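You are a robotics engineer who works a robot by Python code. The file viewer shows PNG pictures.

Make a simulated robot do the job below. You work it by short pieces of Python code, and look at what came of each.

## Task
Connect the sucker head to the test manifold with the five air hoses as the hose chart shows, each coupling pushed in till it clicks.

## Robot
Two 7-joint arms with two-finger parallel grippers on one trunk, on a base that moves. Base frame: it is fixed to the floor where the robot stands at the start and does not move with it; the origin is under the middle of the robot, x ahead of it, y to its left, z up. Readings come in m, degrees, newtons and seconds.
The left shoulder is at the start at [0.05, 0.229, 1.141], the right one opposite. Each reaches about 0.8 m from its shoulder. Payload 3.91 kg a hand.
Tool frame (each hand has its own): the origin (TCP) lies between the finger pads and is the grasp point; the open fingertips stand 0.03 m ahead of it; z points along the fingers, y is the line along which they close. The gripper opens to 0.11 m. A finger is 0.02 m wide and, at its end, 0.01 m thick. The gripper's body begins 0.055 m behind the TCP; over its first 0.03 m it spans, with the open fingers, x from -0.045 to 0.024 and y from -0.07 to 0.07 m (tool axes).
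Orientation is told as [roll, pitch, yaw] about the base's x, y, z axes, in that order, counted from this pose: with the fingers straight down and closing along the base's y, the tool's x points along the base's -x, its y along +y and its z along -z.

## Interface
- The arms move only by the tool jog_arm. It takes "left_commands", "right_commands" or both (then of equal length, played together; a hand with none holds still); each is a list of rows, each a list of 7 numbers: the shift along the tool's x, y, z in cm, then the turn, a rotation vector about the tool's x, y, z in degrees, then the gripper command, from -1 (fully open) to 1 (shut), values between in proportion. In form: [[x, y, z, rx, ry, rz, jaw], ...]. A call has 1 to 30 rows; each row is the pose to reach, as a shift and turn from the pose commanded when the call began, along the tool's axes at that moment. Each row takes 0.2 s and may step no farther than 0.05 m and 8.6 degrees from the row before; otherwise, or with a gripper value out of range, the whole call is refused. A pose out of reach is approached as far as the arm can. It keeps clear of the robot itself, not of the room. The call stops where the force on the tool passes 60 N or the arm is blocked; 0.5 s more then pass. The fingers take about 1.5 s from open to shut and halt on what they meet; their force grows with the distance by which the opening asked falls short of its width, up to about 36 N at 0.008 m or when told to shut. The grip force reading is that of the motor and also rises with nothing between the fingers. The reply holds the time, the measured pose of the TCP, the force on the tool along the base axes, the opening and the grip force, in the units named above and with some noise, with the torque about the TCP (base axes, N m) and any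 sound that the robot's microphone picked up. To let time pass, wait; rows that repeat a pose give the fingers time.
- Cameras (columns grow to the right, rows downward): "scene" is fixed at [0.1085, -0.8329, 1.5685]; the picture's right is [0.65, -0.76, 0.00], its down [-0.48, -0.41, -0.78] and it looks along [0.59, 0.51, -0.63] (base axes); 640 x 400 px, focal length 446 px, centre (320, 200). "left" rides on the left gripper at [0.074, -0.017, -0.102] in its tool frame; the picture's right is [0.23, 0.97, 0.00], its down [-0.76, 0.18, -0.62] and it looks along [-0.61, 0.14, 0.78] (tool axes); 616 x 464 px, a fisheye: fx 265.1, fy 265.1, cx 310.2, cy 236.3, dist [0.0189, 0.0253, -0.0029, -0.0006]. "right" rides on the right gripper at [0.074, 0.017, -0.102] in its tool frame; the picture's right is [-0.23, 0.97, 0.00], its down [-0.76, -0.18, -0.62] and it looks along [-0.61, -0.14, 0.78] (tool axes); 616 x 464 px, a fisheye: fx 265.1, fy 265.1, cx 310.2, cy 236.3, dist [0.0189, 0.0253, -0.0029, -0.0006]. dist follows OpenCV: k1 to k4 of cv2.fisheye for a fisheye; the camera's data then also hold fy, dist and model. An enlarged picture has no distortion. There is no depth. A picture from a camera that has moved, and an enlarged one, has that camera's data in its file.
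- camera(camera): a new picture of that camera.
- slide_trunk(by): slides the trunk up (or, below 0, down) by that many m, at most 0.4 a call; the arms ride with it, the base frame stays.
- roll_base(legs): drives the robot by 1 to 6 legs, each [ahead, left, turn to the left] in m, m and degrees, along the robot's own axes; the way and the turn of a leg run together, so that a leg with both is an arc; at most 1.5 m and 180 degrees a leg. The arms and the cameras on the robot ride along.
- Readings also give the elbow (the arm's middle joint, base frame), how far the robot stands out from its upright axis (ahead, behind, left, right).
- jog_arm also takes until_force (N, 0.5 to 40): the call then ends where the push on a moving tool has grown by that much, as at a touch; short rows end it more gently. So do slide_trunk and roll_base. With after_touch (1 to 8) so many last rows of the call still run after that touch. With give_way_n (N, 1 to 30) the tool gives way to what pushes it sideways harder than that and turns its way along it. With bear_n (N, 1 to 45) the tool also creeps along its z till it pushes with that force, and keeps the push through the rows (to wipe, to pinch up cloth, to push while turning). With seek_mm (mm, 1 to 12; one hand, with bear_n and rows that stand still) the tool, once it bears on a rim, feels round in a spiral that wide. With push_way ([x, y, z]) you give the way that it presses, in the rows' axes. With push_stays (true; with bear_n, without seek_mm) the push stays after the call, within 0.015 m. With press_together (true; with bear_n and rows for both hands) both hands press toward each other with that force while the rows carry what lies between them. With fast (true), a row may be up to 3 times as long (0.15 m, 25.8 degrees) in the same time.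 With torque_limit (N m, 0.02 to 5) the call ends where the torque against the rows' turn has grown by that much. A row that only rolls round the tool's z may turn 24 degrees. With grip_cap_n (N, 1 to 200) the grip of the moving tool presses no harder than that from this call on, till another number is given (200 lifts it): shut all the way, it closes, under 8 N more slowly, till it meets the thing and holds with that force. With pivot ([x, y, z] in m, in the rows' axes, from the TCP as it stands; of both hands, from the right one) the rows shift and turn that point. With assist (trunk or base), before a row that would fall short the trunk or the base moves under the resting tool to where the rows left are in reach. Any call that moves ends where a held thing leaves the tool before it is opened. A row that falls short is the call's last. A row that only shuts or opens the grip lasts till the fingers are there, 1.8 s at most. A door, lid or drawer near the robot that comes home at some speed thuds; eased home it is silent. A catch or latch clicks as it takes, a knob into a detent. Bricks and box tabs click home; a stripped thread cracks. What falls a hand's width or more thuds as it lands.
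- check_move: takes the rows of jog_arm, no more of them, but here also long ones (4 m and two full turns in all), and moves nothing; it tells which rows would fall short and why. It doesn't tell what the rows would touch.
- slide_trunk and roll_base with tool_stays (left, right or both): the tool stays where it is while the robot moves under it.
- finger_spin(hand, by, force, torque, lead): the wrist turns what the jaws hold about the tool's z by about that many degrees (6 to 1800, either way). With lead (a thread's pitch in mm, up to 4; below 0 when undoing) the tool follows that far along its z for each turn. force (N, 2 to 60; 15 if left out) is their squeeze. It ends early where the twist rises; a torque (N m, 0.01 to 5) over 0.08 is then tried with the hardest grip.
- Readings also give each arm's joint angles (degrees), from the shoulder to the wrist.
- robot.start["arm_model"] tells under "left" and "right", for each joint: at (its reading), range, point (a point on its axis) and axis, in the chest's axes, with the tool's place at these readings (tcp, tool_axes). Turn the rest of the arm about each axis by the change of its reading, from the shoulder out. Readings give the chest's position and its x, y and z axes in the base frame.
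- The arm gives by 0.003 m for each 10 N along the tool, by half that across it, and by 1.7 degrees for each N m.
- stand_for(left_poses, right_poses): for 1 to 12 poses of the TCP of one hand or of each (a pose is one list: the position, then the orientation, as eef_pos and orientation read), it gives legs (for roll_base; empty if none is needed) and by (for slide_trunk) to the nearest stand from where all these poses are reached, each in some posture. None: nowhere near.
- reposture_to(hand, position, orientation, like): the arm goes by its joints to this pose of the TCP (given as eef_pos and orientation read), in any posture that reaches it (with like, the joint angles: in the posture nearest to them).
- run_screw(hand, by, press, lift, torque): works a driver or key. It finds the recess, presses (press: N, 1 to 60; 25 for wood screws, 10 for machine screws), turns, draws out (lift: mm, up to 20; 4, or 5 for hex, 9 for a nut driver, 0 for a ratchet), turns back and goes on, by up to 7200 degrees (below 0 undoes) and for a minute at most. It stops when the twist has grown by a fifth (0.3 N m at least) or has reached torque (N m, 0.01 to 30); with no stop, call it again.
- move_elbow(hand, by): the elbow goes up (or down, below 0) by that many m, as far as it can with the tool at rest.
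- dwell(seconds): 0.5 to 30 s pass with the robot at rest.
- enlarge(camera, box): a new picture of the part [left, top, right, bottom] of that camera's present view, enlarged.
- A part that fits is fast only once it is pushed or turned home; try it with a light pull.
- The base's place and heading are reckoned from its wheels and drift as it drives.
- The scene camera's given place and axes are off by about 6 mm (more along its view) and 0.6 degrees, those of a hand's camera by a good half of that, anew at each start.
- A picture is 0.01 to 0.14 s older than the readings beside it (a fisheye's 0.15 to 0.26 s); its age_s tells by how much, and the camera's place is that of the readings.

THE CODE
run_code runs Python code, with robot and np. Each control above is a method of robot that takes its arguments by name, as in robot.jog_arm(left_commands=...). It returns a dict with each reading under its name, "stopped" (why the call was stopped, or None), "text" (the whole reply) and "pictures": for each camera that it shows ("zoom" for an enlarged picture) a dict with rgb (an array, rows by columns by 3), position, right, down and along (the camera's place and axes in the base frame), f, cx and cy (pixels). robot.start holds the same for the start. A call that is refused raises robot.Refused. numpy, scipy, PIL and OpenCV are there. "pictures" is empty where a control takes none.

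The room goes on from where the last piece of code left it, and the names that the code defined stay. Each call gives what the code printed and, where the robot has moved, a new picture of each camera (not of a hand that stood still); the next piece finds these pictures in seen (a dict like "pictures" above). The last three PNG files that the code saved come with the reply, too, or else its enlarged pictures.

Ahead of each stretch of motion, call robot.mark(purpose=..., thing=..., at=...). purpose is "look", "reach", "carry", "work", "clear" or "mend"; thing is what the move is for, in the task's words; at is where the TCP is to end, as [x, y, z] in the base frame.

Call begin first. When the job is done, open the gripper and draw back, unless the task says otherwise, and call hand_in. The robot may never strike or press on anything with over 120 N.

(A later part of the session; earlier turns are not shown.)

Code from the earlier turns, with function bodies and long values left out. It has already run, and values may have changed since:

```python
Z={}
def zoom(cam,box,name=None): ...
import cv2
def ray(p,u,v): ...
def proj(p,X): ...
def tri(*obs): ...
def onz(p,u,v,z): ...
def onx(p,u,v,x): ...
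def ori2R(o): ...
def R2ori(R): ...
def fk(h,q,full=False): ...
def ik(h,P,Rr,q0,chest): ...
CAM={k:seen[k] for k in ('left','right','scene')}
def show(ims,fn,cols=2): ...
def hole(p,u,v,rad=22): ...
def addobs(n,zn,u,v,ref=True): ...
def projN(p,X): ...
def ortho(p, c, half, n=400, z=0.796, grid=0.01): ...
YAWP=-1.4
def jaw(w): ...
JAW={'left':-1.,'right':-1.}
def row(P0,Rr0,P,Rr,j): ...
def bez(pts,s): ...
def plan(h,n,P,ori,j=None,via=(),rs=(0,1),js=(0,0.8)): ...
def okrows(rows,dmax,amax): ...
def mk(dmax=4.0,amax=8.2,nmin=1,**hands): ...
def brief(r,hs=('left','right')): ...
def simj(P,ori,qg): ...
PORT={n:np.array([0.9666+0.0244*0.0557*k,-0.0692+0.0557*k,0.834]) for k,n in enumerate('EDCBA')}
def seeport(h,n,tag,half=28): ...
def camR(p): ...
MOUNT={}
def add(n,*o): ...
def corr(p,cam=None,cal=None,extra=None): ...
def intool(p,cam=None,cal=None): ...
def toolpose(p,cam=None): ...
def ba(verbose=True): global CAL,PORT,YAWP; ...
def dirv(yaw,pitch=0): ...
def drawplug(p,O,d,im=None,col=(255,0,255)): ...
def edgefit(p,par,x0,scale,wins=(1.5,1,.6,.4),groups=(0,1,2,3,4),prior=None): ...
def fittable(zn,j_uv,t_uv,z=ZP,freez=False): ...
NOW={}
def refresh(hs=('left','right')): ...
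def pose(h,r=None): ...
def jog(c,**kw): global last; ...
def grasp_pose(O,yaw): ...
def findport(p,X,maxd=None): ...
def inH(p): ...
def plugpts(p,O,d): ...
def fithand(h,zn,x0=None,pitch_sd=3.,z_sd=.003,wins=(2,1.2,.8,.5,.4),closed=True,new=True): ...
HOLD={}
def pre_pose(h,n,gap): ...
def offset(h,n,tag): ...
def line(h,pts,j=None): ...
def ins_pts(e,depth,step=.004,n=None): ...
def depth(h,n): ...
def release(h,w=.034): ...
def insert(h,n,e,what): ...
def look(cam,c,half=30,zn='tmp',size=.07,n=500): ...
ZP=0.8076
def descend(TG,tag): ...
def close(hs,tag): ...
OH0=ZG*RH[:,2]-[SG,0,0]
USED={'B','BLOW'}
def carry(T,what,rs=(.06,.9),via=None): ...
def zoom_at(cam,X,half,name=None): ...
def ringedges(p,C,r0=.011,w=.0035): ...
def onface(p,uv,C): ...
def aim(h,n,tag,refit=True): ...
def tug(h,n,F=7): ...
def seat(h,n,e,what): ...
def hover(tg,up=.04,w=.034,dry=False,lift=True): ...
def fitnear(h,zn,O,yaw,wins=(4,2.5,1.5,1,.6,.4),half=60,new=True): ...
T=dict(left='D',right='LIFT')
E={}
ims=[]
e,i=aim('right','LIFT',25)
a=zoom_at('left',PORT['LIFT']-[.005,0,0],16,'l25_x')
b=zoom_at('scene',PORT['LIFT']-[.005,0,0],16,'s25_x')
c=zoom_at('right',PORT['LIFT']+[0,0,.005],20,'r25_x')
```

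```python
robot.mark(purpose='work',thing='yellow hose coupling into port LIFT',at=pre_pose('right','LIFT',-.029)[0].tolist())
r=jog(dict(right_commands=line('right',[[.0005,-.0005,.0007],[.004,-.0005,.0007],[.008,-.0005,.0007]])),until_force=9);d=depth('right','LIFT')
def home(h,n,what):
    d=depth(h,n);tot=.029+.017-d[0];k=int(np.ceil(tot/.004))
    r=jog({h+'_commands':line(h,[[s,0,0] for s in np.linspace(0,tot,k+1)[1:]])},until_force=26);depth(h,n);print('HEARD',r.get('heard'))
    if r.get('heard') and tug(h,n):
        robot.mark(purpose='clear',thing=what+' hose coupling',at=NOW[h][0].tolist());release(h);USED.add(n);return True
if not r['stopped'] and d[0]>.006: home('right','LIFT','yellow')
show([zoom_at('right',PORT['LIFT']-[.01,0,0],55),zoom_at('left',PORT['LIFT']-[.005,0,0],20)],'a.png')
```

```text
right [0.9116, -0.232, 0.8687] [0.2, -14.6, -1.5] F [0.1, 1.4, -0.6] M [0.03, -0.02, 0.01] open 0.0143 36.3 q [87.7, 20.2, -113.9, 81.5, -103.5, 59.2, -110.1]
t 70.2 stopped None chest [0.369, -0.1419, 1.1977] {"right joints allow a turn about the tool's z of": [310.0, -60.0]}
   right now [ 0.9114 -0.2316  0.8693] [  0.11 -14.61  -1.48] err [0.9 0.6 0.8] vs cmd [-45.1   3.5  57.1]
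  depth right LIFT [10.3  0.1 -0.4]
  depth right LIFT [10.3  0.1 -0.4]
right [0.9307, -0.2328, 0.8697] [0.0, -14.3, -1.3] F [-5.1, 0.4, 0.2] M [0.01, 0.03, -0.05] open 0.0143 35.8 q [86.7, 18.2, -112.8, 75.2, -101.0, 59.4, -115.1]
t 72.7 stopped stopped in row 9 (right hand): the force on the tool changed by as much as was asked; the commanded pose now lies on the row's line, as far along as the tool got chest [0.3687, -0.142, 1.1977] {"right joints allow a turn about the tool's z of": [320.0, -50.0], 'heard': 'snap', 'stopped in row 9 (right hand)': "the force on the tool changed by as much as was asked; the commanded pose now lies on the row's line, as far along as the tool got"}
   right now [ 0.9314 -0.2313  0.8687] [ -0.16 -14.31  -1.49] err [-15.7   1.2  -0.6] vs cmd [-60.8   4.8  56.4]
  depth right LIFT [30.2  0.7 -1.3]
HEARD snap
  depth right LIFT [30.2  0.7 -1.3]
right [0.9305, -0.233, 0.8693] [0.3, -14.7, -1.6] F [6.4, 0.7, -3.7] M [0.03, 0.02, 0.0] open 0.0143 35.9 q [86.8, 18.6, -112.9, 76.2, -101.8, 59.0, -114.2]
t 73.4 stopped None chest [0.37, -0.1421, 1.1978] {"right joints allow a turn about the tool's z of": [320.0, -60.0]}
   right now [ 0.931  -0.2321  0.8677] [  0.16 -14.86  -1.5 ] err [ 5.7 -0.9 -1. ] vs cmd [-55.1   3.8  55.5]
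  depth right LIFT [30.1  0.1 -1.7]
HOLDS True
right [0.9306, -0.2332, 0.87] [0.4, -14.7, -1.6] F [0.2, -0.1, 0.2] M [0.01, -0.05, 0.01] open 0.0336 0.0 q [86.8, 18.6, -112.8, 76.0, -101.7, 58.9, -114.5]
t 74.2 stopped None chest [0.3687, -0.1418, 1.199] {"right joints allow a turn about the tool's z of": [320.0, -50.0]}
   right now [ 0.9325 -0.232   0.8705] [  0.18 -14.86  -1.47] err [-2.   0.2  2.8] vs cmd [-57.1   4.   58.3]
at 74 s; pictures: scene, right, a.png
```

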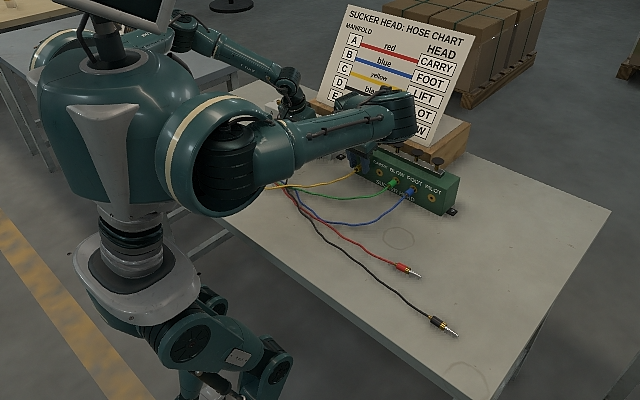

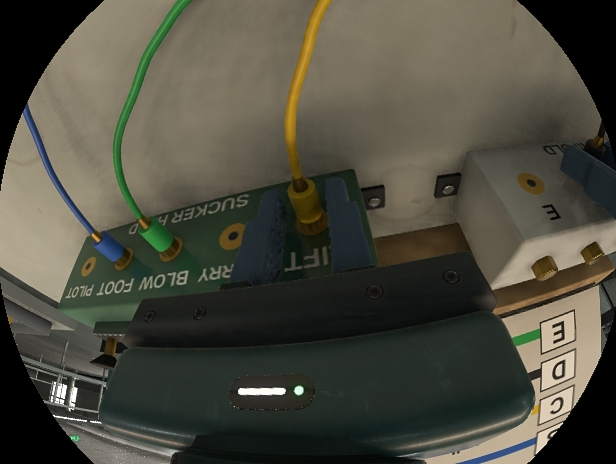

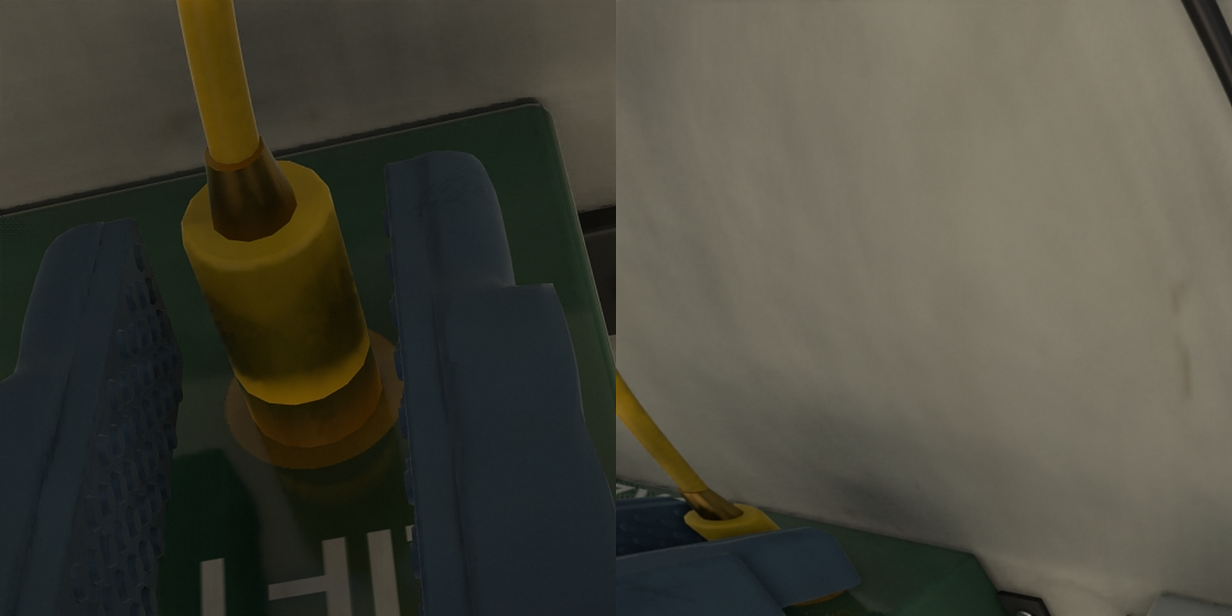

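```python
def camfrom(h,P,ori):
    Rr=ori2R(ori);q=dict(CAM[h]);q['position']=np.array(P)+Rr@MOUNT[h][0];q['right'],q['down'],q['along']=(Rr@MOUNT[h][1]).T;return corr(q,h)
q=camfrom('left',[0.9034,0.1468,0.8674],[0.22,-15.03,-1.44]);print(onz(q,595,114,ZP),onz(q,570,85,ZP-.003))
i1=look('scene',[.75,-.53],35,'s_r');i2=look('scene',[.665,-.67],38,'s_k')
show([i1,i2],'a.png')
```

```text
[0.799  0.3192 0.8076] [0.795  0.2839 0.8046]
at 74 s; pictures: a.png
```

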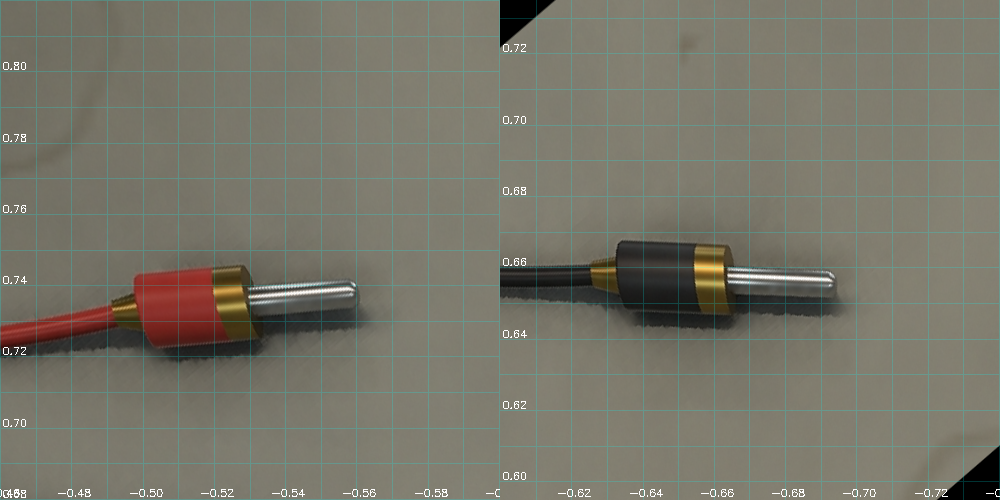

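```python
TG=dict(left=([.80,.327],87),right=([.7323,-.499],-84.5))
robot.mark(purpose='reach',thing='free couplings of the green and red hoses',at=grasp_pose(np.r_[TG['left'][0],ZP],TG['left'][1])[0].tolist())
hover(TG)
ims=[];TG0=dict(TG)
for h in TG: TG[h],i=fitnear(h,h[0]+'30_p',*TG[h]);ims.append(i)
show(ims,'a.png')
```

```text
15 every row is in reach
left [0.8015, 0.3316, 0.8752] [0.0, -14.7, 87.1] F [0.1, 0.4, 0.6] M [-0.02, 0.02, -0.04] open 0.0346 0.2 q [96.1, 68.6, -124.1, 92.6, -103.8, 67.5, -63.4]
right [0.7303, -0.506, 0.8715] [0.0, -14.9, -84.8] F [-0.1, 0.4, -0.2] M [-0.03, 0.03, 0.0] open 0.0336 0.1 q [93.3, 68.7, -123.0, 117.6, -114.3, 74.4, -39.6]
t 77.7 stopped None chest [0.3686, -0.1419, 1.1993] {"left joints allow a turn about the tool's z of": [110.0, -230.0], "right joints allow a turn about the tool's z of": [210.0, -130.0]}
   left now [0.8012 0.3321 0.8742] [  0.04 -14.76  86.95] err [ 0.9 -1.   0.9] vs cmd [-41.4  -0.8  60.1]
   right now [ 0.732  -0.5055  0.8725] [ -0.04 -14.83 -84.74] err [-0.9 -0.5 -0.7] vs cmd [-57.4   3.1  56.8]
l30_p flat [ 0.7967  0.3266 89.5826] free [ 0.7965  0.3277  0.8061 89.609 ] use [0.7967 0.3268 0.8072] {0: 0.06, 1: 0.08, 2: 0.06, 3: 0.03, 4: 0.19, 5: 0.05, 6: 0.06}
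r30_p flat [  0.7329  -0.4996 -85.5417] free [  0.7328  -0.501    0.8058 -85.5144] use [ 0.7329 -0.4999  0.8071] {0: 0.05, 1: 0.1, 2: 0.05, 3: 0.05, 4: 0.31, 5: 0.04, 6: 0.04}
at 78 s; pictures: scene, right, left, a.png
```

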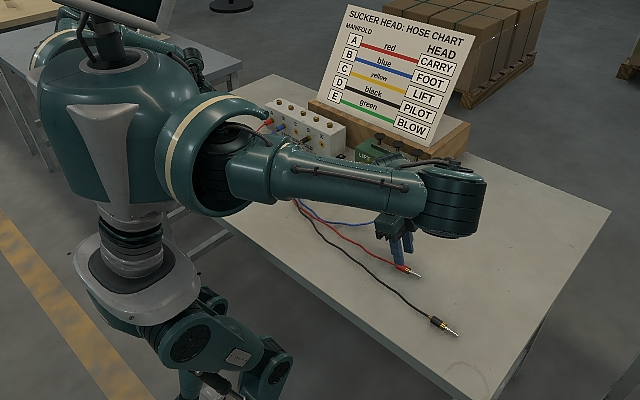

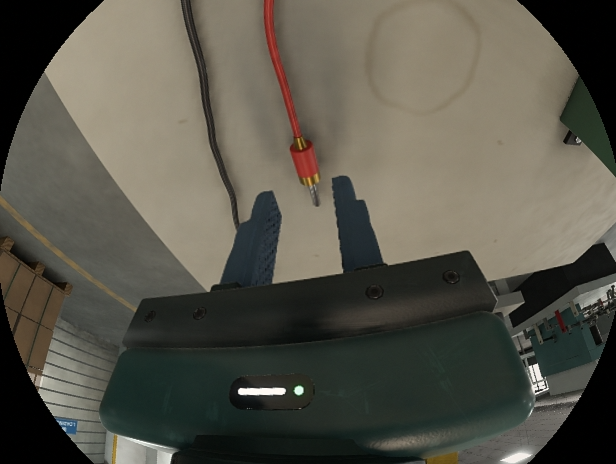

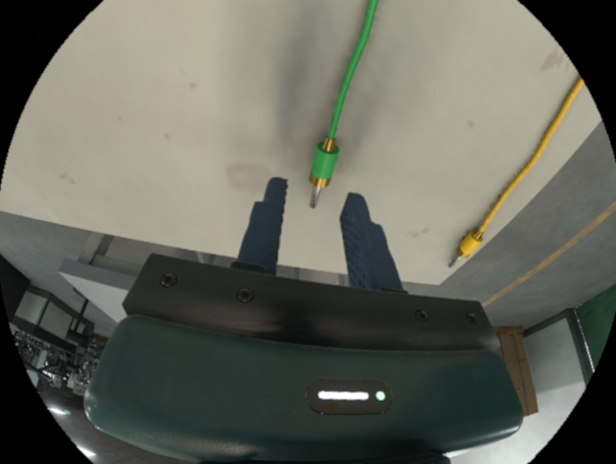

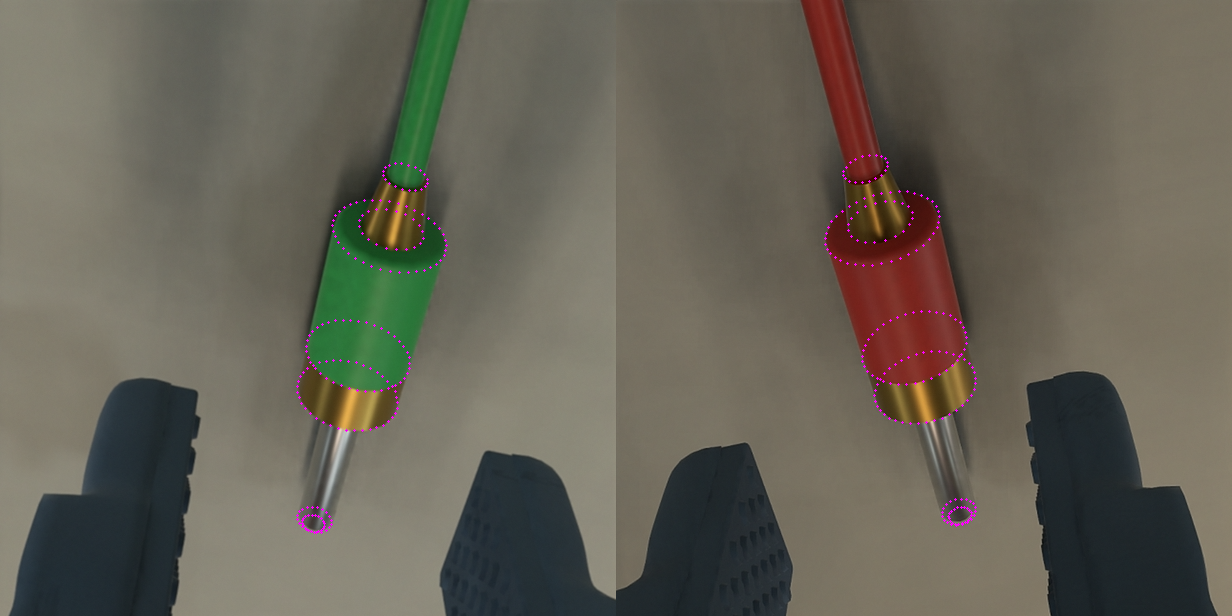

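```python
q=corr(CAM['left']);Yj,Yt=onz(q,479,234,ZP),onz(q,450,265,ZP);print(Yj,Yt)
iy=look('left',(Yj+Yt)/2,30,'l30_y');show([iy],'b.png')
ok,ims=descend(TG,31)
if ok: ims+=close(TG,32)
show(ims,'a.png')
```

```text
[0.6304 0.3824 0.8076] [0.6272 0.4417 0.8076]
left [0.7974, 0.3341, 0.8335] [-0.1, -15.1, 89.7] F [0.4, 0.4, -0.5] M [0.0, -0.03, 0.01] open 0.0346 0.1 q [90.0, 65.8, -124.7, 89.0, -105.1, 62.0, -59.0]
right [0.7316, -0.5069, 0.8315] [-0.2, -14.9, -85.1] F [0.7, -0.3, -0.3] M [0.01, -0.01, -0.05] open 0.0336 0.1 q [87.5, 65.2, -123.9, 113.0, -117.6, 69.2, -37.0]
t 78.6 stopped None chest [0.3688, -0.1418, 1.1993] {"left joints allow a turn about the tool's z of": [110.0, -230.0], "right joints allow a turn about the tool's z of": [210.0, -140.0]}
   left now [0.7966 0.3345 0.834 ] [ -0.08 -15.04  89.66] err [-0.1  1.6  1.1] vs cmd [-41.5   0.7  61.3]
   right now [ 0.733  -0.5061  0.8324] [ -0.18 -14.82 -85.23] err [-0.4 -0.1 -0.4] vs cmd [-57.6   3.1  56.4]
l31_h O [ -7.4   0.5 -28.6] yaw,pitch [ 0.6 -0.2] tip [ 52.6   1.2 -28.7] {0: 0.04, 1: 0.05, 2: 0.05, 3: 0.05, 4: 0.09, 5: 0.05, 6: 0.06}
r31_h O [ -6.6  -0.3 -28.5] yaw,pitch [ 0.2 -0.2] tip [ 53.4  -0.1 -28.7] {0: 0.02, 1: 0.1, 2: 0.04, 3: 0.06, 4: 0.14, 5: 0.07, 6: 0.03}
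at 79 s; pictures: scene, right, left, b.png, a.png
```

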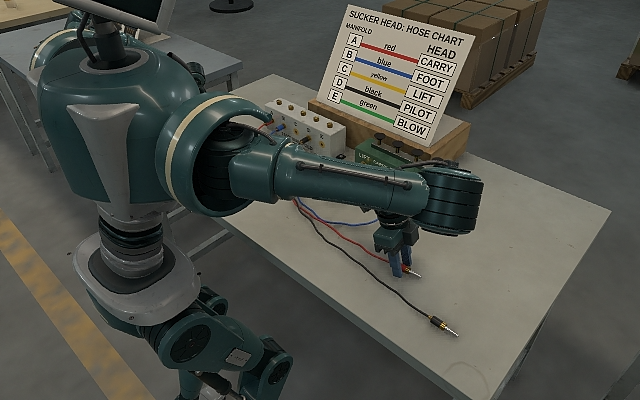

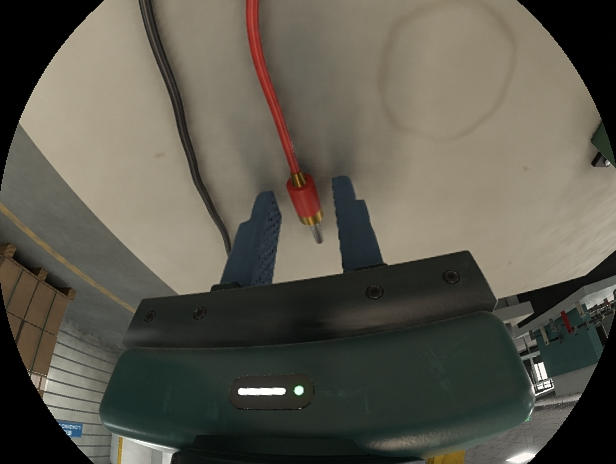

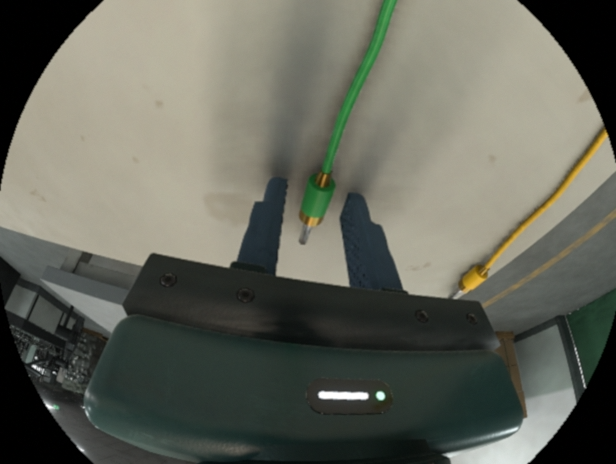

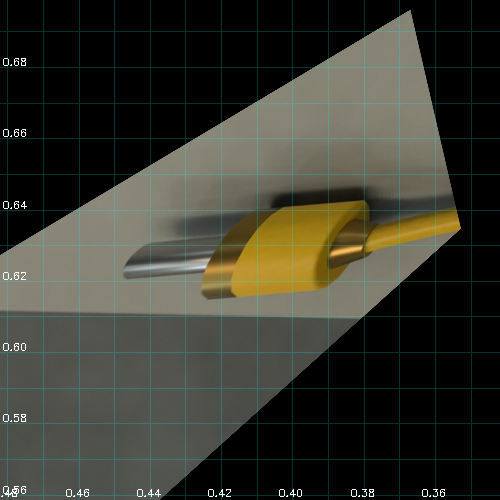

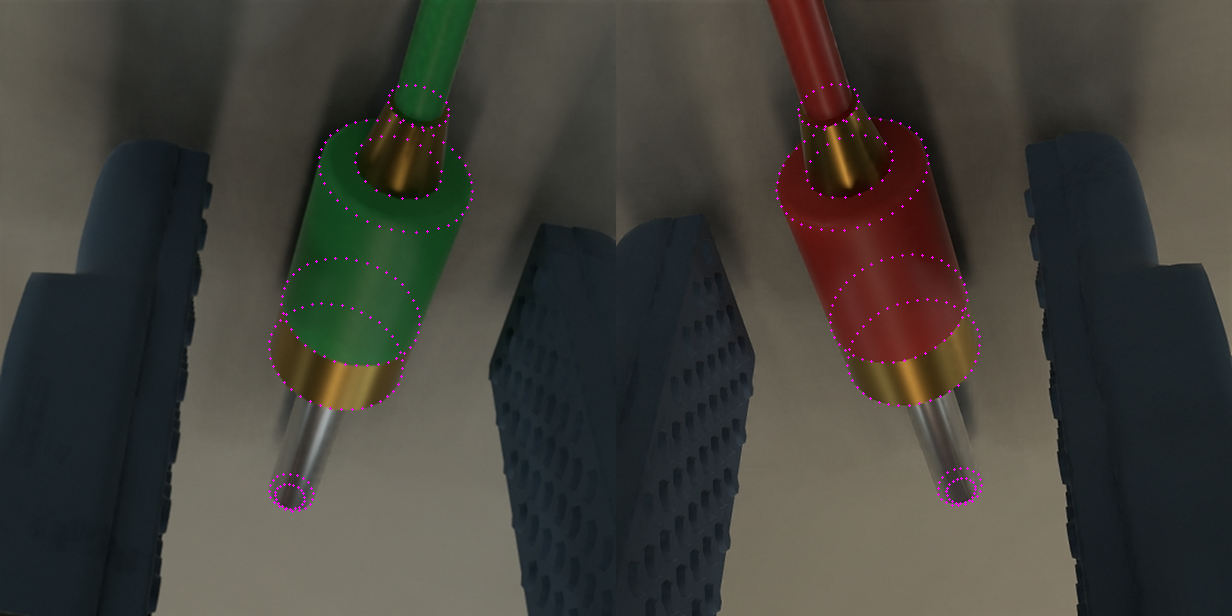

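```python
refresh()
for h in TG:
    x,i=fithand(h,f'{h[0]}31b_h',HOLD[h],pitch_sd=.1,closed=False,wins=(3,2,1.2,.8,.5,.4));print(NOW[h][0],Z[f'{h[0]}31b_h']['age_s'],CAM[h]['age_s'])
a=zoom_at('scene',NOW['right'][0]-[0,0,.025],14);show([a],'a.png')
```

```text
l31b_h O [ -7.5   0.5 -28.5] yaw,pitch [ 0.6 -0.3] tip [ 52.5   1.2 -28.7] {0: 0.03, 1: 0.08, 2: 0.05, 3: 0.05, 4: 0.09, 5: 0.08, 6: 0.05}
[0.7966 0.3345 0.834 ] 0.218 0.218
r31b_h O [ -6.7  -0.3 -28.4] yaw,pitch [ 0.1 -0.2] tip [ 53.3  -0.2 -28.7] {0: 0.02, 1: 0.06, 2: 0.04, 3: 0.04, 4: 0.1, 5: 0.08, 6: 0.04}
[ 0.733  -0.5061  0.8324] 0.238 0.238
at 79 s; pictures: a.png
```

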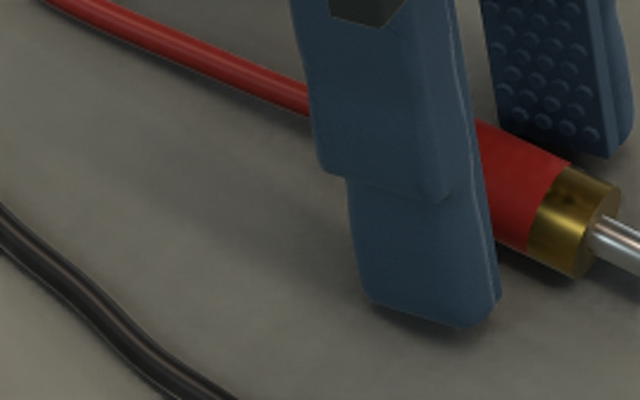

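```python
last=robot.dwell(seconds=0.5);refresh();ok=True;ims=[]
for h in TG:
    HOLD[h],i=fithand(h,f'{h[0]}31c_h',None,pitch_sd=.1,closed=False,wins=(3,2,1.2,.8,.5,.4));print(NOW[h][0]);ims.append(i)
    ok&=abs(HOLD[h][2]-OH0[2])<.0015
if ok: ims+=close(TG,32)
show(ims,'a.png')
```

```text
l31c_h O [ -7.3   0.7 -25.5] yaw,pitch [ 0.2 -0.2] tip [ 52.7   0.8 -25.7] {0: 0.04, 1: 0.08, 2: 0.05, 3: 0.05, 4: 0.14, 5: 0.05, 6: 0.05}
[0.7966 0.3345 0.8344]
r31c_h O [ -6.9   0.3 -24.3] yaw,pitch [ 0.1 -0.1] tip [ 53.1   0.4 -24.4] {0: 0.05, 1: 0.08, 2: 0.03, 3: 0.05, 4: 0.11, 5: 0.05, 6: 0.05}
[ 0.7326 -0.5062  0.8328]
left [0.7973, 0.334, 0.8339] [-0.2, -15.0, 89.6] F [0.1, 0.9, -0.3] M [0.01, -0.01, 0.03] open 0.0145 35.6 q [90.0, 65.9, -124.7, 89.1, -105.2, 62.0, -59.0]
right [0.7315, -0.5067, 0.8319] [0.3, -15.3, -85.4] F [0.1, -0.3, 0.7] M [-0.02, 0.0, -0.02] open 0.0145 36.0 q [87.5, 65.2, -124.0, 113.4, -118.3, 69.4, -36.4]
t 79.9 stopped None chest [0.3687, -0.1418, 1.1992] {'left_mean force': [-0.01, 0.15, 0.18], 'right_mean force': [0.03, -0.25, 0.26], "left joints allow a turn about the tool's z of": [110.0, -230.0], "right joints allow a turn about the tool's z of": [210.0, -140.0]}
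   left now [0.7966 0.3346 0.8343] [ -0.14 -15.    89.62] err [-0.   0.1 -0. ] vs cmd [-41.6   0.8  61.6]
   right now [ 0.7323 -0.5059  0.831 ] [  0.26 -15.24 -85.3 ] err [-0.3  0.3 -1.8] vs cmd [-58.3   3.3  55. ]
l32_h O [ -7.6  -0.2 -25.5] yaw,pitch [-0.4 -0.2] tip [ 52.4  -0.5 -25.7] {0: 0.06, 1: 0.05, 2: 0.05, 3: 0.06, 4: nan, 5: 0.05, 6: 0.02}
r32_h O [ -7.2  -0.1 -24.3] yaw,pitch [ 0.1 -0.4] tip [ 52.8   0.  -24.8] {0: 0.07, 1: 0.04, 2: 0.01, 3: 0.04, 4: nan, 5: 0.07, 6: 0.05}
at 80 s; pictures: scene, right, left, a.png
```

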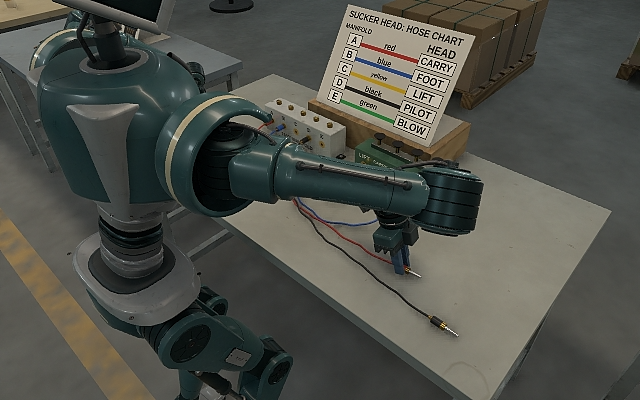

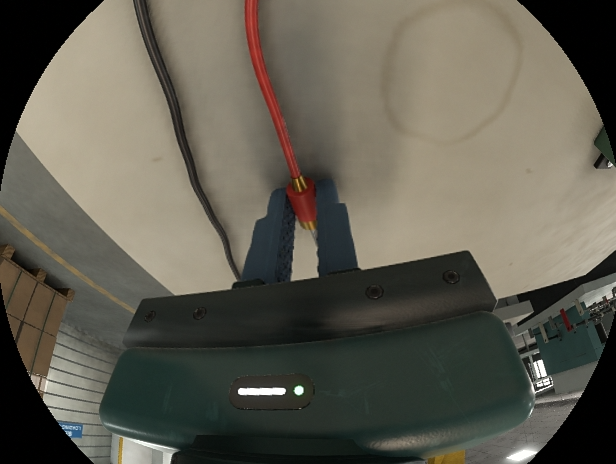

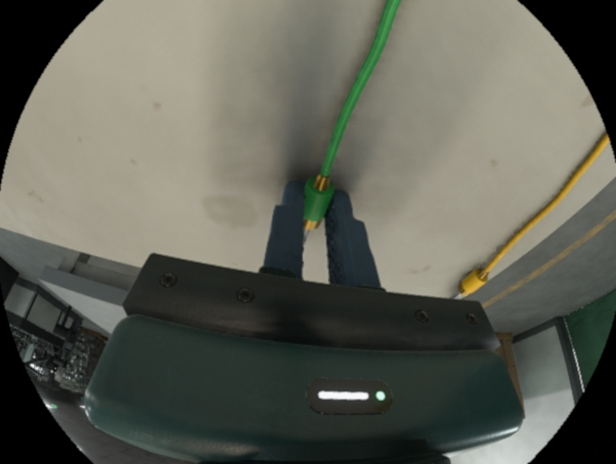

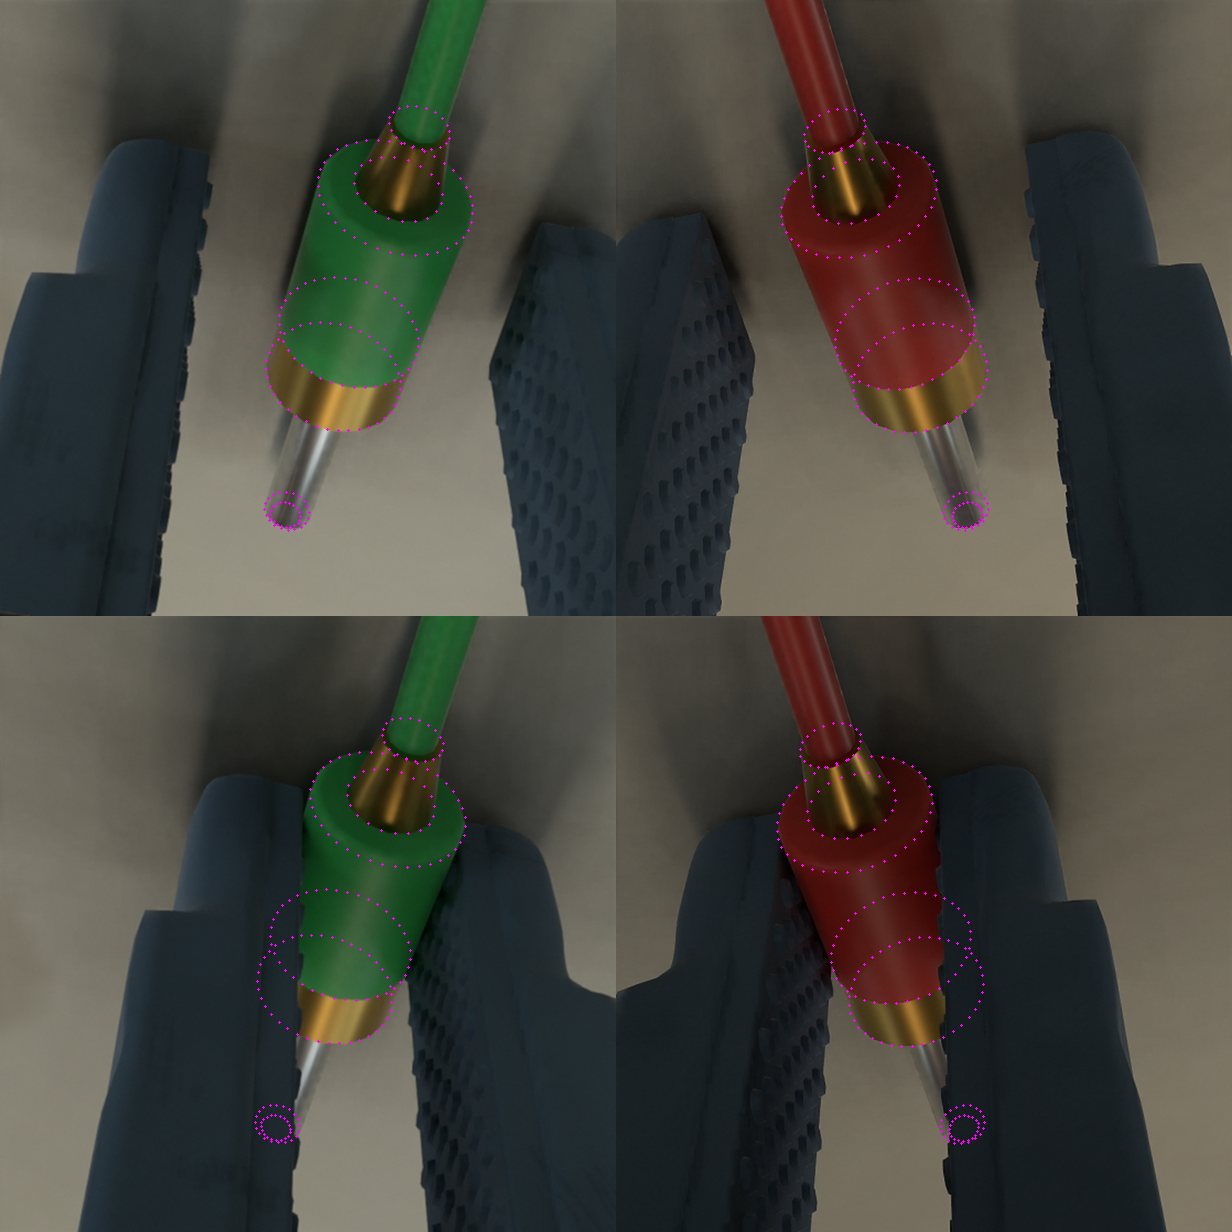

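```python
def ease(u,a=.14,b=.26):
    v=1/(1-a/2-b/2)
    return v*u*u/(2*a) if u<a else (1-v*(1-u)**2/(2*b) if u>1-b else v*(u-a/2))
def plan(h,n,P,ori,j=None,via=(),rs=(0,1),js=(0,0.8)):
    P0,Rr0=pose(h);R1=ori2R(ori);o0=R2ori(Rr0);o1=R2ori(R1);j=JAW[h] if j is None else j
    ss=np.linspace(0,1,200);C=np.array([bez([P0,*via,P],s) for s in ss]);Ls=np.r_[0,np.cumsum(np.linalg.norm(np.diff(C,axis=0),axis=1))]+ss*1e-9
    rows=[]
    for k in range(1,n+1):
        u=ease(k/n) if n>6 else ease(k/n,.15,.85)
        s=np.interp(u*Ls[-1],Ls,ss);a=np.clip((u-rs[0])/(rs[1]-rs[0]),0,1);b=np.clip((k/n-js[0])/(js[1]-js[0]),0,1)
        rows.append(row(P0,Rr0,bez([P0,*via,P],s),ori2R(o0+(o1-o0)*a),JAW[h]+(j-JAW[h])*b))
    return rows
def carry(T,what,rs=(.06,.9),via=None):
    hs={}
    for h,n in T.items():
        P,o=pre_pose(h,n,.010);hs[h]=dict(P=P,ori=o,via=[NOW[h][0]+[0,0,.07],*(via or {}).get(h,[]),P+[-.06,0,.02]],rs=rs)
    c=mk(dmax=4.6,**hs);t=robot.check_move(**c)['text'];print(len(list(c.values())[0]),t);assert 'every row' in t
    robot.mark(purpose='carry',thing=what,at=list(hs.values())[0]['P'].tolist());jog(c)
T=dict(left='E',right='CARRY');carry(T,'green hose coupling to manifold E, red hose coupling to head CARRY',rs=(.03,.97),via=dict(left=[[.79,.03,.92]],right=[[.75,-.36,.90]]))
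E={};ims=[]
for h,n in T.items(): E[h],i=aim(h,n,33);ims.append(i)
show(ims,'a.png')
```

```text
15 every row is in reach
left [0.8989, -0.0699, 0.8662] [0.2, -15.1, -1.8] F [-0.6, -0.2, -0.7] M [0.01, -0.01, 0.01] open 0.0145 35.8 q [88.2, 18.7, -114.9, 83.9, -104.9, 58.7, -108.6]
right [0.8943, -0.2879, 0.8703] [0.1, -14.8, -1.8] F [0.6, -0.9, 0.0] M [-0.01, -0.01, -0.01] open 0.0145 35.9 q [90.5, 29.7, -117.2, 90.5, -105.4, 56.9, -109.8]
t 83.4 stopped None chest [0.3693, -0.1411, 1.1966] {"left joints allow a turn about the tool's z of": [60.0, -310.0], "right joints allow a turn about the tool's z of": [320.0, -60.0]}
   left now [ 0.8997 -0.0698  0.8668] [  0.15 -15.13  -1.73] err [ 1.5  1.  -3.1] vs cmd [-41.    1.7  59.6]
   right now [ 0.8953 -0.2872  0.8701] [  0.15 -14.85  -1.79] err [ 3.  -0.8  1.4] vs cmd [-56.4   3.2  57.3]
l33_h O [ -7.   -0.1 -26.1] yaw,pitch [-0.1  0.3] tip [ 53.   -0.2 -25.8] {0: 0.13, 1: 0.1, 2: 0.04, 3: 0.01, 4: nan, 5: 0.05, 6: 0.12}
left E [('E', 22), ('C', 72)] med 0.05 shift [ 2.1 -0.1  0.4] port-tip mm [10.1 -1.   3.9] axis [ 1.    -0.004  0.005]
r33_h O [ -7.1  -0.  -24.4] yaw,pitch [-0.5 -0.3] tip [ 52.9  -0.5 -24.7] {0: 0.15, 1: 0.06, 2: 0.05, 3: 0.07, 4: nan, 5: 0.07, 6: 0.01}
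right CARRY [('FOOT', 45), ('CARRY', 23), ('LIFT', 57)] med 0.13 shift [ 2.4 -0.1 -0.3] port-tip mm [ 9.5  0.9 -1.3] axis [ 1.    -0.005 -0.005]
at 83 s; pictures: scene, right, left, a.png
```

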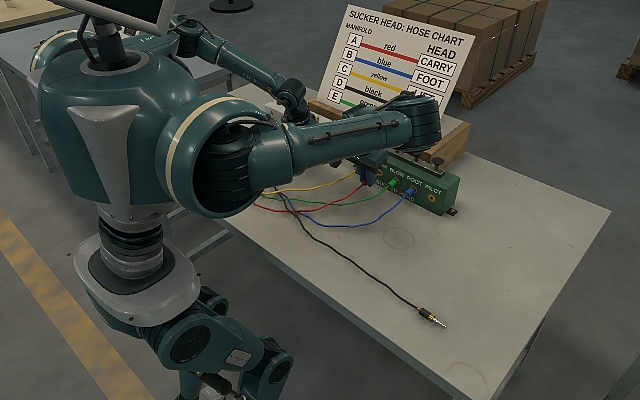

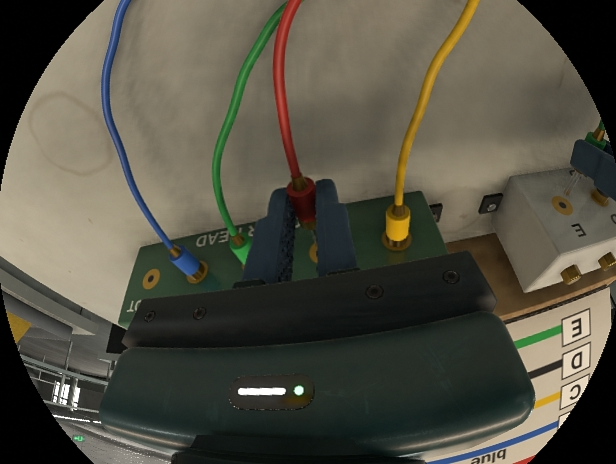

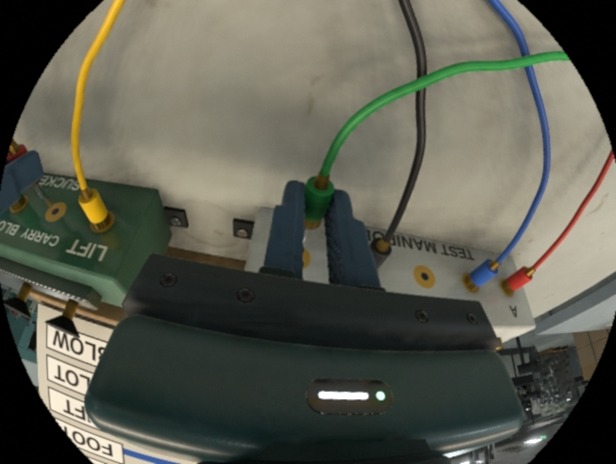

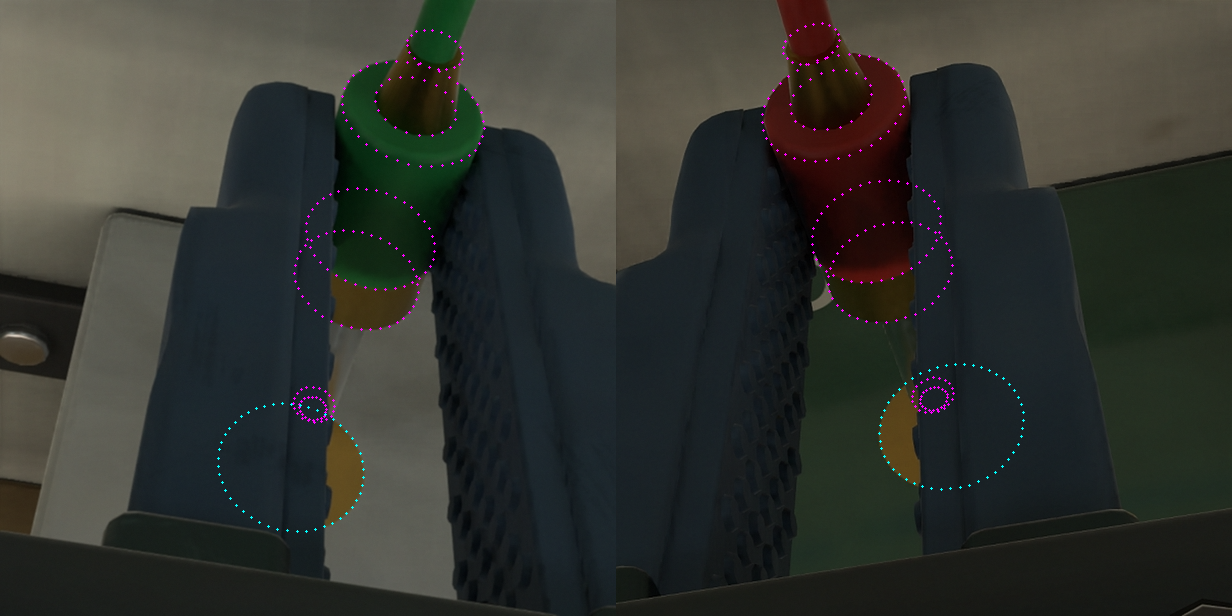

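```python
def side(h,n,cam=None,half=22):
    o=cam or ('right' if h=='left' else 'left');p=corr(zoom_at(o,PORT[n]-.012*dirv(YAWP),half))
    a=np.linspace(-.045,.015,600);b=np.linspace(.02,-.02,400)
    X=PORT[n]+a[None,:,None]*dirv(YAWP)+b[:,None,None]*np.array([0,0,1.]);uv=projN(p,X).astype(np.float32)
    im=cv2.remap(p['rgb'],uv[...,0],uv[...,1],cv2.INTER_LINEAR);im=np.clip(im*2.,0,255).astype(np.uint8)
    d=PORT[n]-p['position'];print(h,'10 px per mm; a pin 1 mm to the left looks higher by',round(-d[2]/d[1],2))
    return im
show([side('left','E'),side('right','CARRY')],'a.png')
```

```text
left 10 px per mm; a pin 1 mm to the left looks higher by 0.56
right 10 px per mm; a pin 1 mm to the left looks higher by -0.52
at 83 s; pictures: a.png
```

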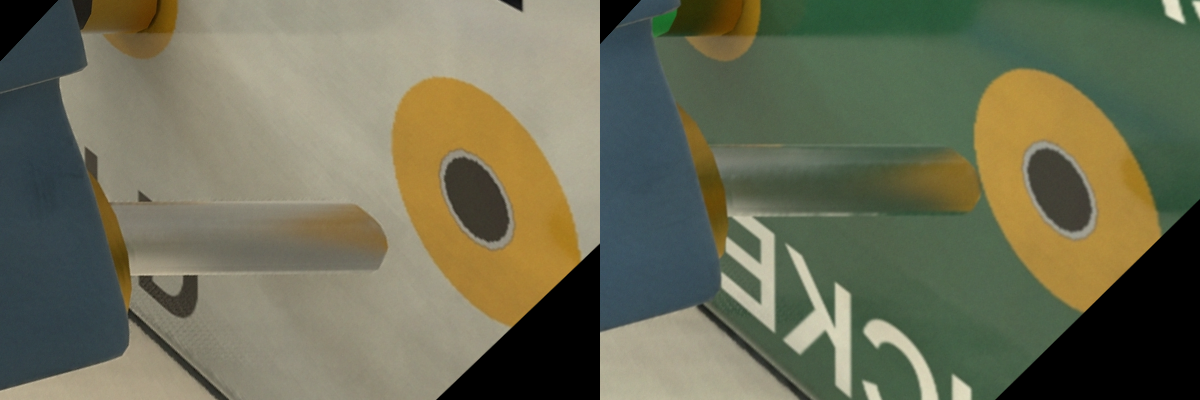

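```python
ok=seat('left','E',np.array([.009,-.001,.004]),'green')
e,i=aim('right','CARRY',34,refit=False)
show([zoom_at('left',PORT['E']-[.01,0,0],55),i,side('left','E'),side('right','CARRY')],'a.png')
```

```text
left [0.915, -0.0715, 0.8702] [0.2, -15.1, -1.7] F [-0.2, 1.3, 0.0] M [0.03, -0.01, 0.0] open 0.0145 35.8 q [87.9, 17.2, -113.9, 79.5, -102.7, 59.0, -112.2]
t 84.7 stopped None chest [0.3693, -0.1411, 1.1966] {"left joints allow a turn about the tool's z of": [60.0, -320.0]}
   left now [ 0.9149 -0.0726  0.87  ] [  0.16 -15.08  -1.59] err [-1.8 -1.4 -0.8] vs cmd [-42.8   0.2  58.8]
  depth left E [ 7.3 -1.3 -0.3]
left [0.9373, -0.0736, 0.8701] [0.4, -14.0, -1.5] F [-5.1, 2.4, 1.3] M [0.07, 0.1, 0.01] open 0.0145 36.3 q [86.5, 14.6, -112.3, 71.2, -99.0, 59.8, -119.0]
t 87.3 stopped stopped in row 10 (left hand): the force on the tool changed by as much as was asked; the commanded pose now lies on the row's line, as far along as the tool got chest [0.3689, -0.141, 1.1966] {"left joints allow a turn about the tool's z of": [50.0, -300.0], 'heard': 'snap', 'stopped in row 10 (left hand)': "the force on the tool changed by as much as was asked; the commanded pose now lies on the row's line, as far along as the tool got"}
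   left now [ 0.9388 -0.0727  0.8703] [  0.32 -14.1   -1.57] err [-14.9   0.9   0.3] vs cmd [-57.7   1.   59.2]
  depth left E [30.7 -0.7 -0.9]
HEARD snap
  depth left E [30.7 -0.7 -0.9]
left [0.9383, -0.0724, 0.8698] [-0.1, -15.3, -1.4] F [8.1, 0.5, -2.6] M [-0.01, 0.06, -0.02] open 0.0145 35.8 q [86.8, 15.4, -112.7, 73.2, -100.9, 58.8, -116.9]
t 87.9 stopped None chest [0.3701, -0.1411, 1.1952] {"left joints allow a turn about the tool's z of": [50.0, -320.0]}
   left now [ 0.9376 -0.0714  0.8691] [  0.03 -15.29  -1.35] err [ 4.9  1.2 -1.2] vs cmd [-52.8   2.2  58.1]
  depth left E [30.   0.6 -1. ]
HOLDS True
left [0.9387, -0.0732, 0.871] [0.3, -15.0, -1.5] F [0.0, 0.5, -0.1] M [0.01, 0.0, -0.03] open 0.0337 0.1 q [86.8, 14.8, -112.6, 72.1, -100.2, 59.3, -117.6]
t 88.8 stopped None chest [0.3691, -0.143, 1.1957] {"left joints allow a turn about the tool's z of": [50.0, -300.0]}
   left now [ 0.9373 -0.0733  0.8702] [  0.4  -14.99  -1.5 ] err [-4.7 -1.8  1.1] vs cmd [-57.5   0.4  59.2]
right CARRY [('FOOT', 51), ('CARRY', 18), ('LIFT', 57)] med 0.13 shift [ 0.6 -1.1  0.1] port-tip mm [ 8.9  1.7 -1.2] axis [ 1.    -0.007 -0.008]
left 10 px per mm; a pin 1 mm to the left looks higher by 0.56
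right 10 px per mm; a pin 1 mm to the left looks higher by -0.54
at 89 s; pictures: scene, left, a.png
```

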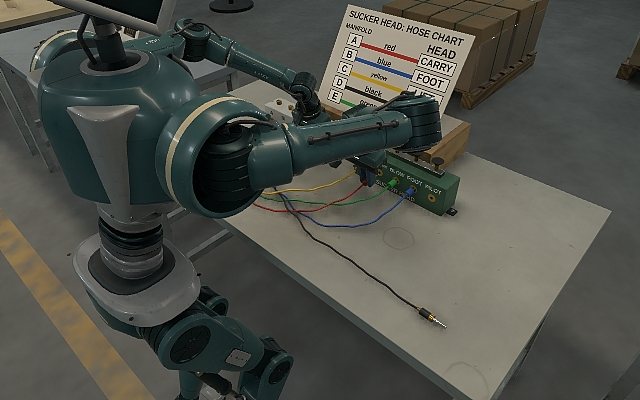

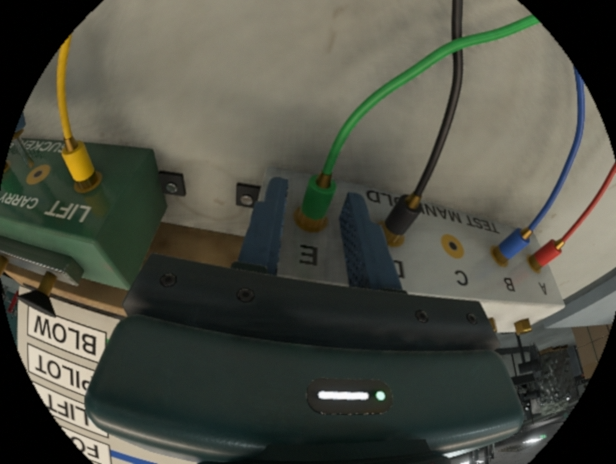

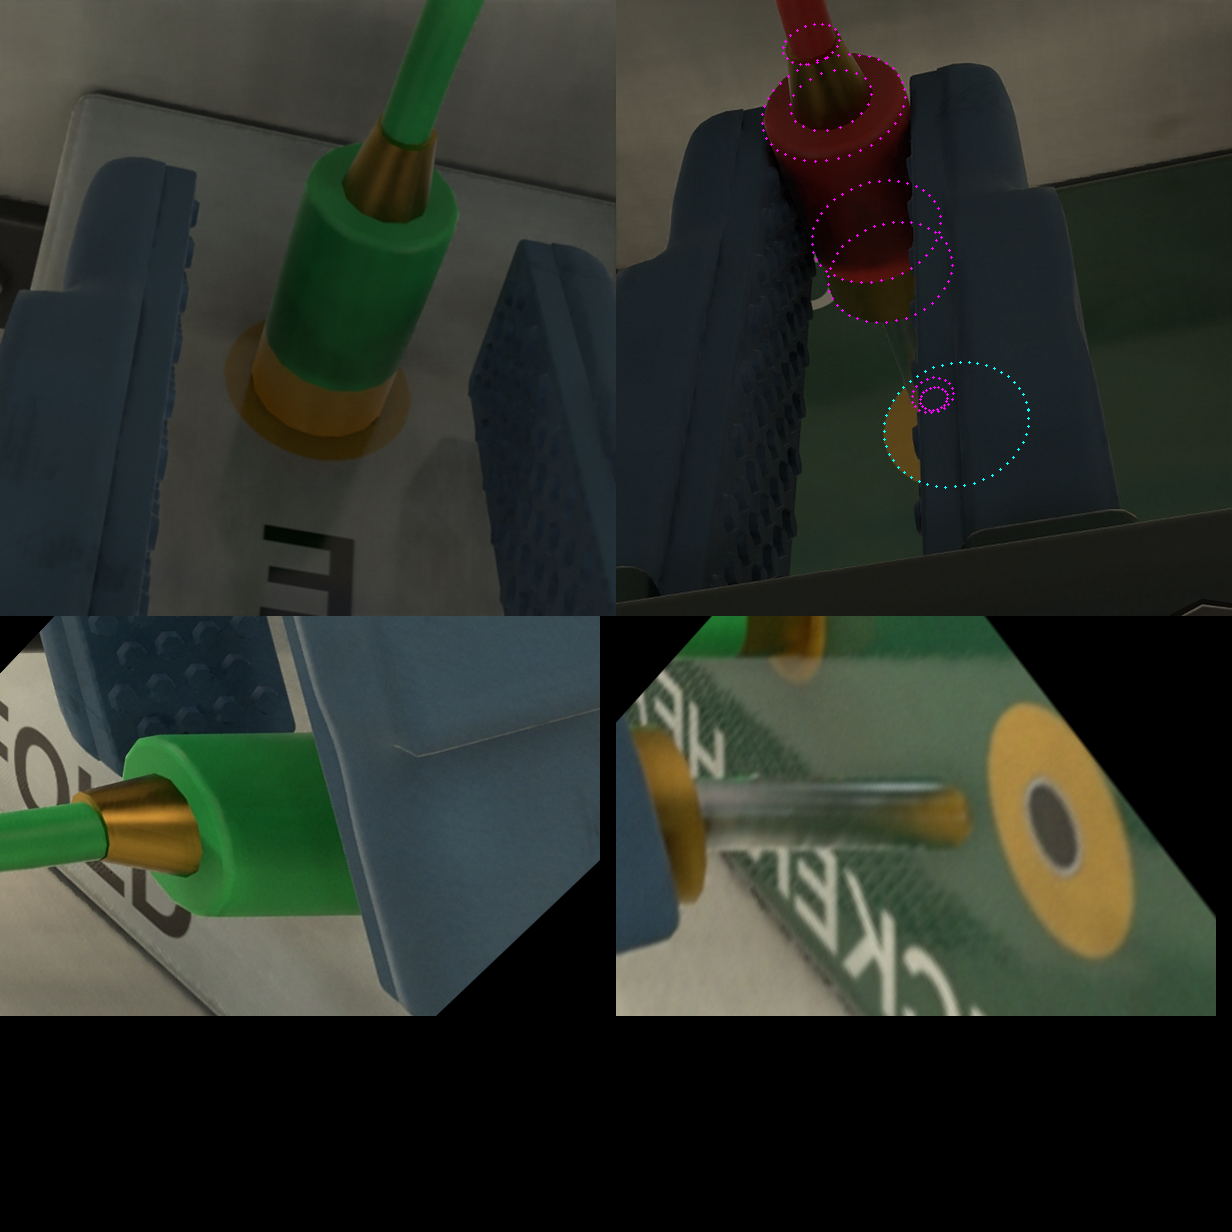

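```python
ok=seat('right','CARRY',np.array([.009,.0017,-.0004]),'red')
show([zoom_at('right',PORT['CARRY']-[.01,0,0],55),look('scene',[.66,-.64],38,'s_k')],'a.png')
```

```text
right [0.91, -0.2858, 0.8702] [0.1, -14.8, -1.8] F [-0.1, 0.7, 0.1] M [0.02, -0.04, 0.02] open 0.0145 35.8 q [89.7, 28.2, -116.4, 86.0, -103.4, 56.6, -113.3]
t 90.1 stopped None chest [0.3691, -0.1429, 1.1957] {"right joints allow a turn about the tool's z of": [320.0, -60.0]}
   right now [ 0.9108 -0.2872  0.8701] [  0.08 -14.72  -1.7 ] err [-0.5  0.3  0. ] vs cmd [-58.    1.8  57.7]
  depth right CARRY [ 8.2 -0.6  0.9]
right [0.9317, -0.2872, 0.8706] [-0.3, -13.8, -1.7] F [-5.9, -1.1, 2.2] M [-0.07, 0.03, -0.01] open 0.0145 35.9 q [88.5, 25.6, -114.8, 78.8, -99.6, 57.6, -119.2]
t 92.7 stopped stopped in row 10 (right hand): the force on the tool changed by as much as was asked; the commanded pose now lies on the row's line, as far along as the tool got chest [0.369, -0.143, 1.1957] {"right joints allow a turn about the tool's z of": [300.0, -50.0], 'heard': 'snap', 'stopped in row 10 (right hand)': "the force on the tool changed by as much as was asked; the commanded pose now lies on the row's line, as far along as the tool got"}
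   right now [ 0.9325 -0.2863  0.8695] [ -0.34 -13.67  -1.64] err [-16.1   1.9  -0.6] vs cmd [-74.1   3.6  57. ]
  depth right CARRY [29.4  0.7 -0.7]
HEARD snap
  depth right CARRY [29.4  0.7 -0.7]
right [0.9316, -0.2876, 0.87] [0.2, -15.2, -2.0] F [8.9, -1.4, -4.3] M [-0.04, -0.03, 0.0] open 0.0145 35.8 q [88.7, 26.3, -115.2, 80.6, -101.7, 56.5, -116.9]
t 93.4 stopped None chest [0.371, -0.1416, 1.1971] {"right joints allow a turn about the tool's z of": [300.0, -50.0]}
   right now [ 0.9323 -0.286   0.8681] [  0.18 -15.07  -2.02] err [ 6.3  0.2 -1.3] vs cmd [-67.7   3.8  55.9]
  depth right CARRY [29.9  1.  -0.7]
HOLDS True
right [0.9317, -0.2856, 0.8701] [-0.3, -14.8, -1.9] F [0.2, -0.1, 0.2] M [-0.01, 0.01, 0.04] open 0.0337 0.1 q [88.7, 25.7, -115.0, 79.7, -101.0, 57.1, -117.5]
t 94.1 stopped None chest [0.369, -0.1417, 1.1964] {"right joints allow a turn about the tool's z of": [300.0, -50.0]}
   right now [ 0.932  -0.2844  0.8708] [ -0.32 -14.83  -1.88] err [-5.2  1.8  2.7] vs cmd [-73.    5.5  58.5]
at 94 s; pictures: scene, right, a.png
```

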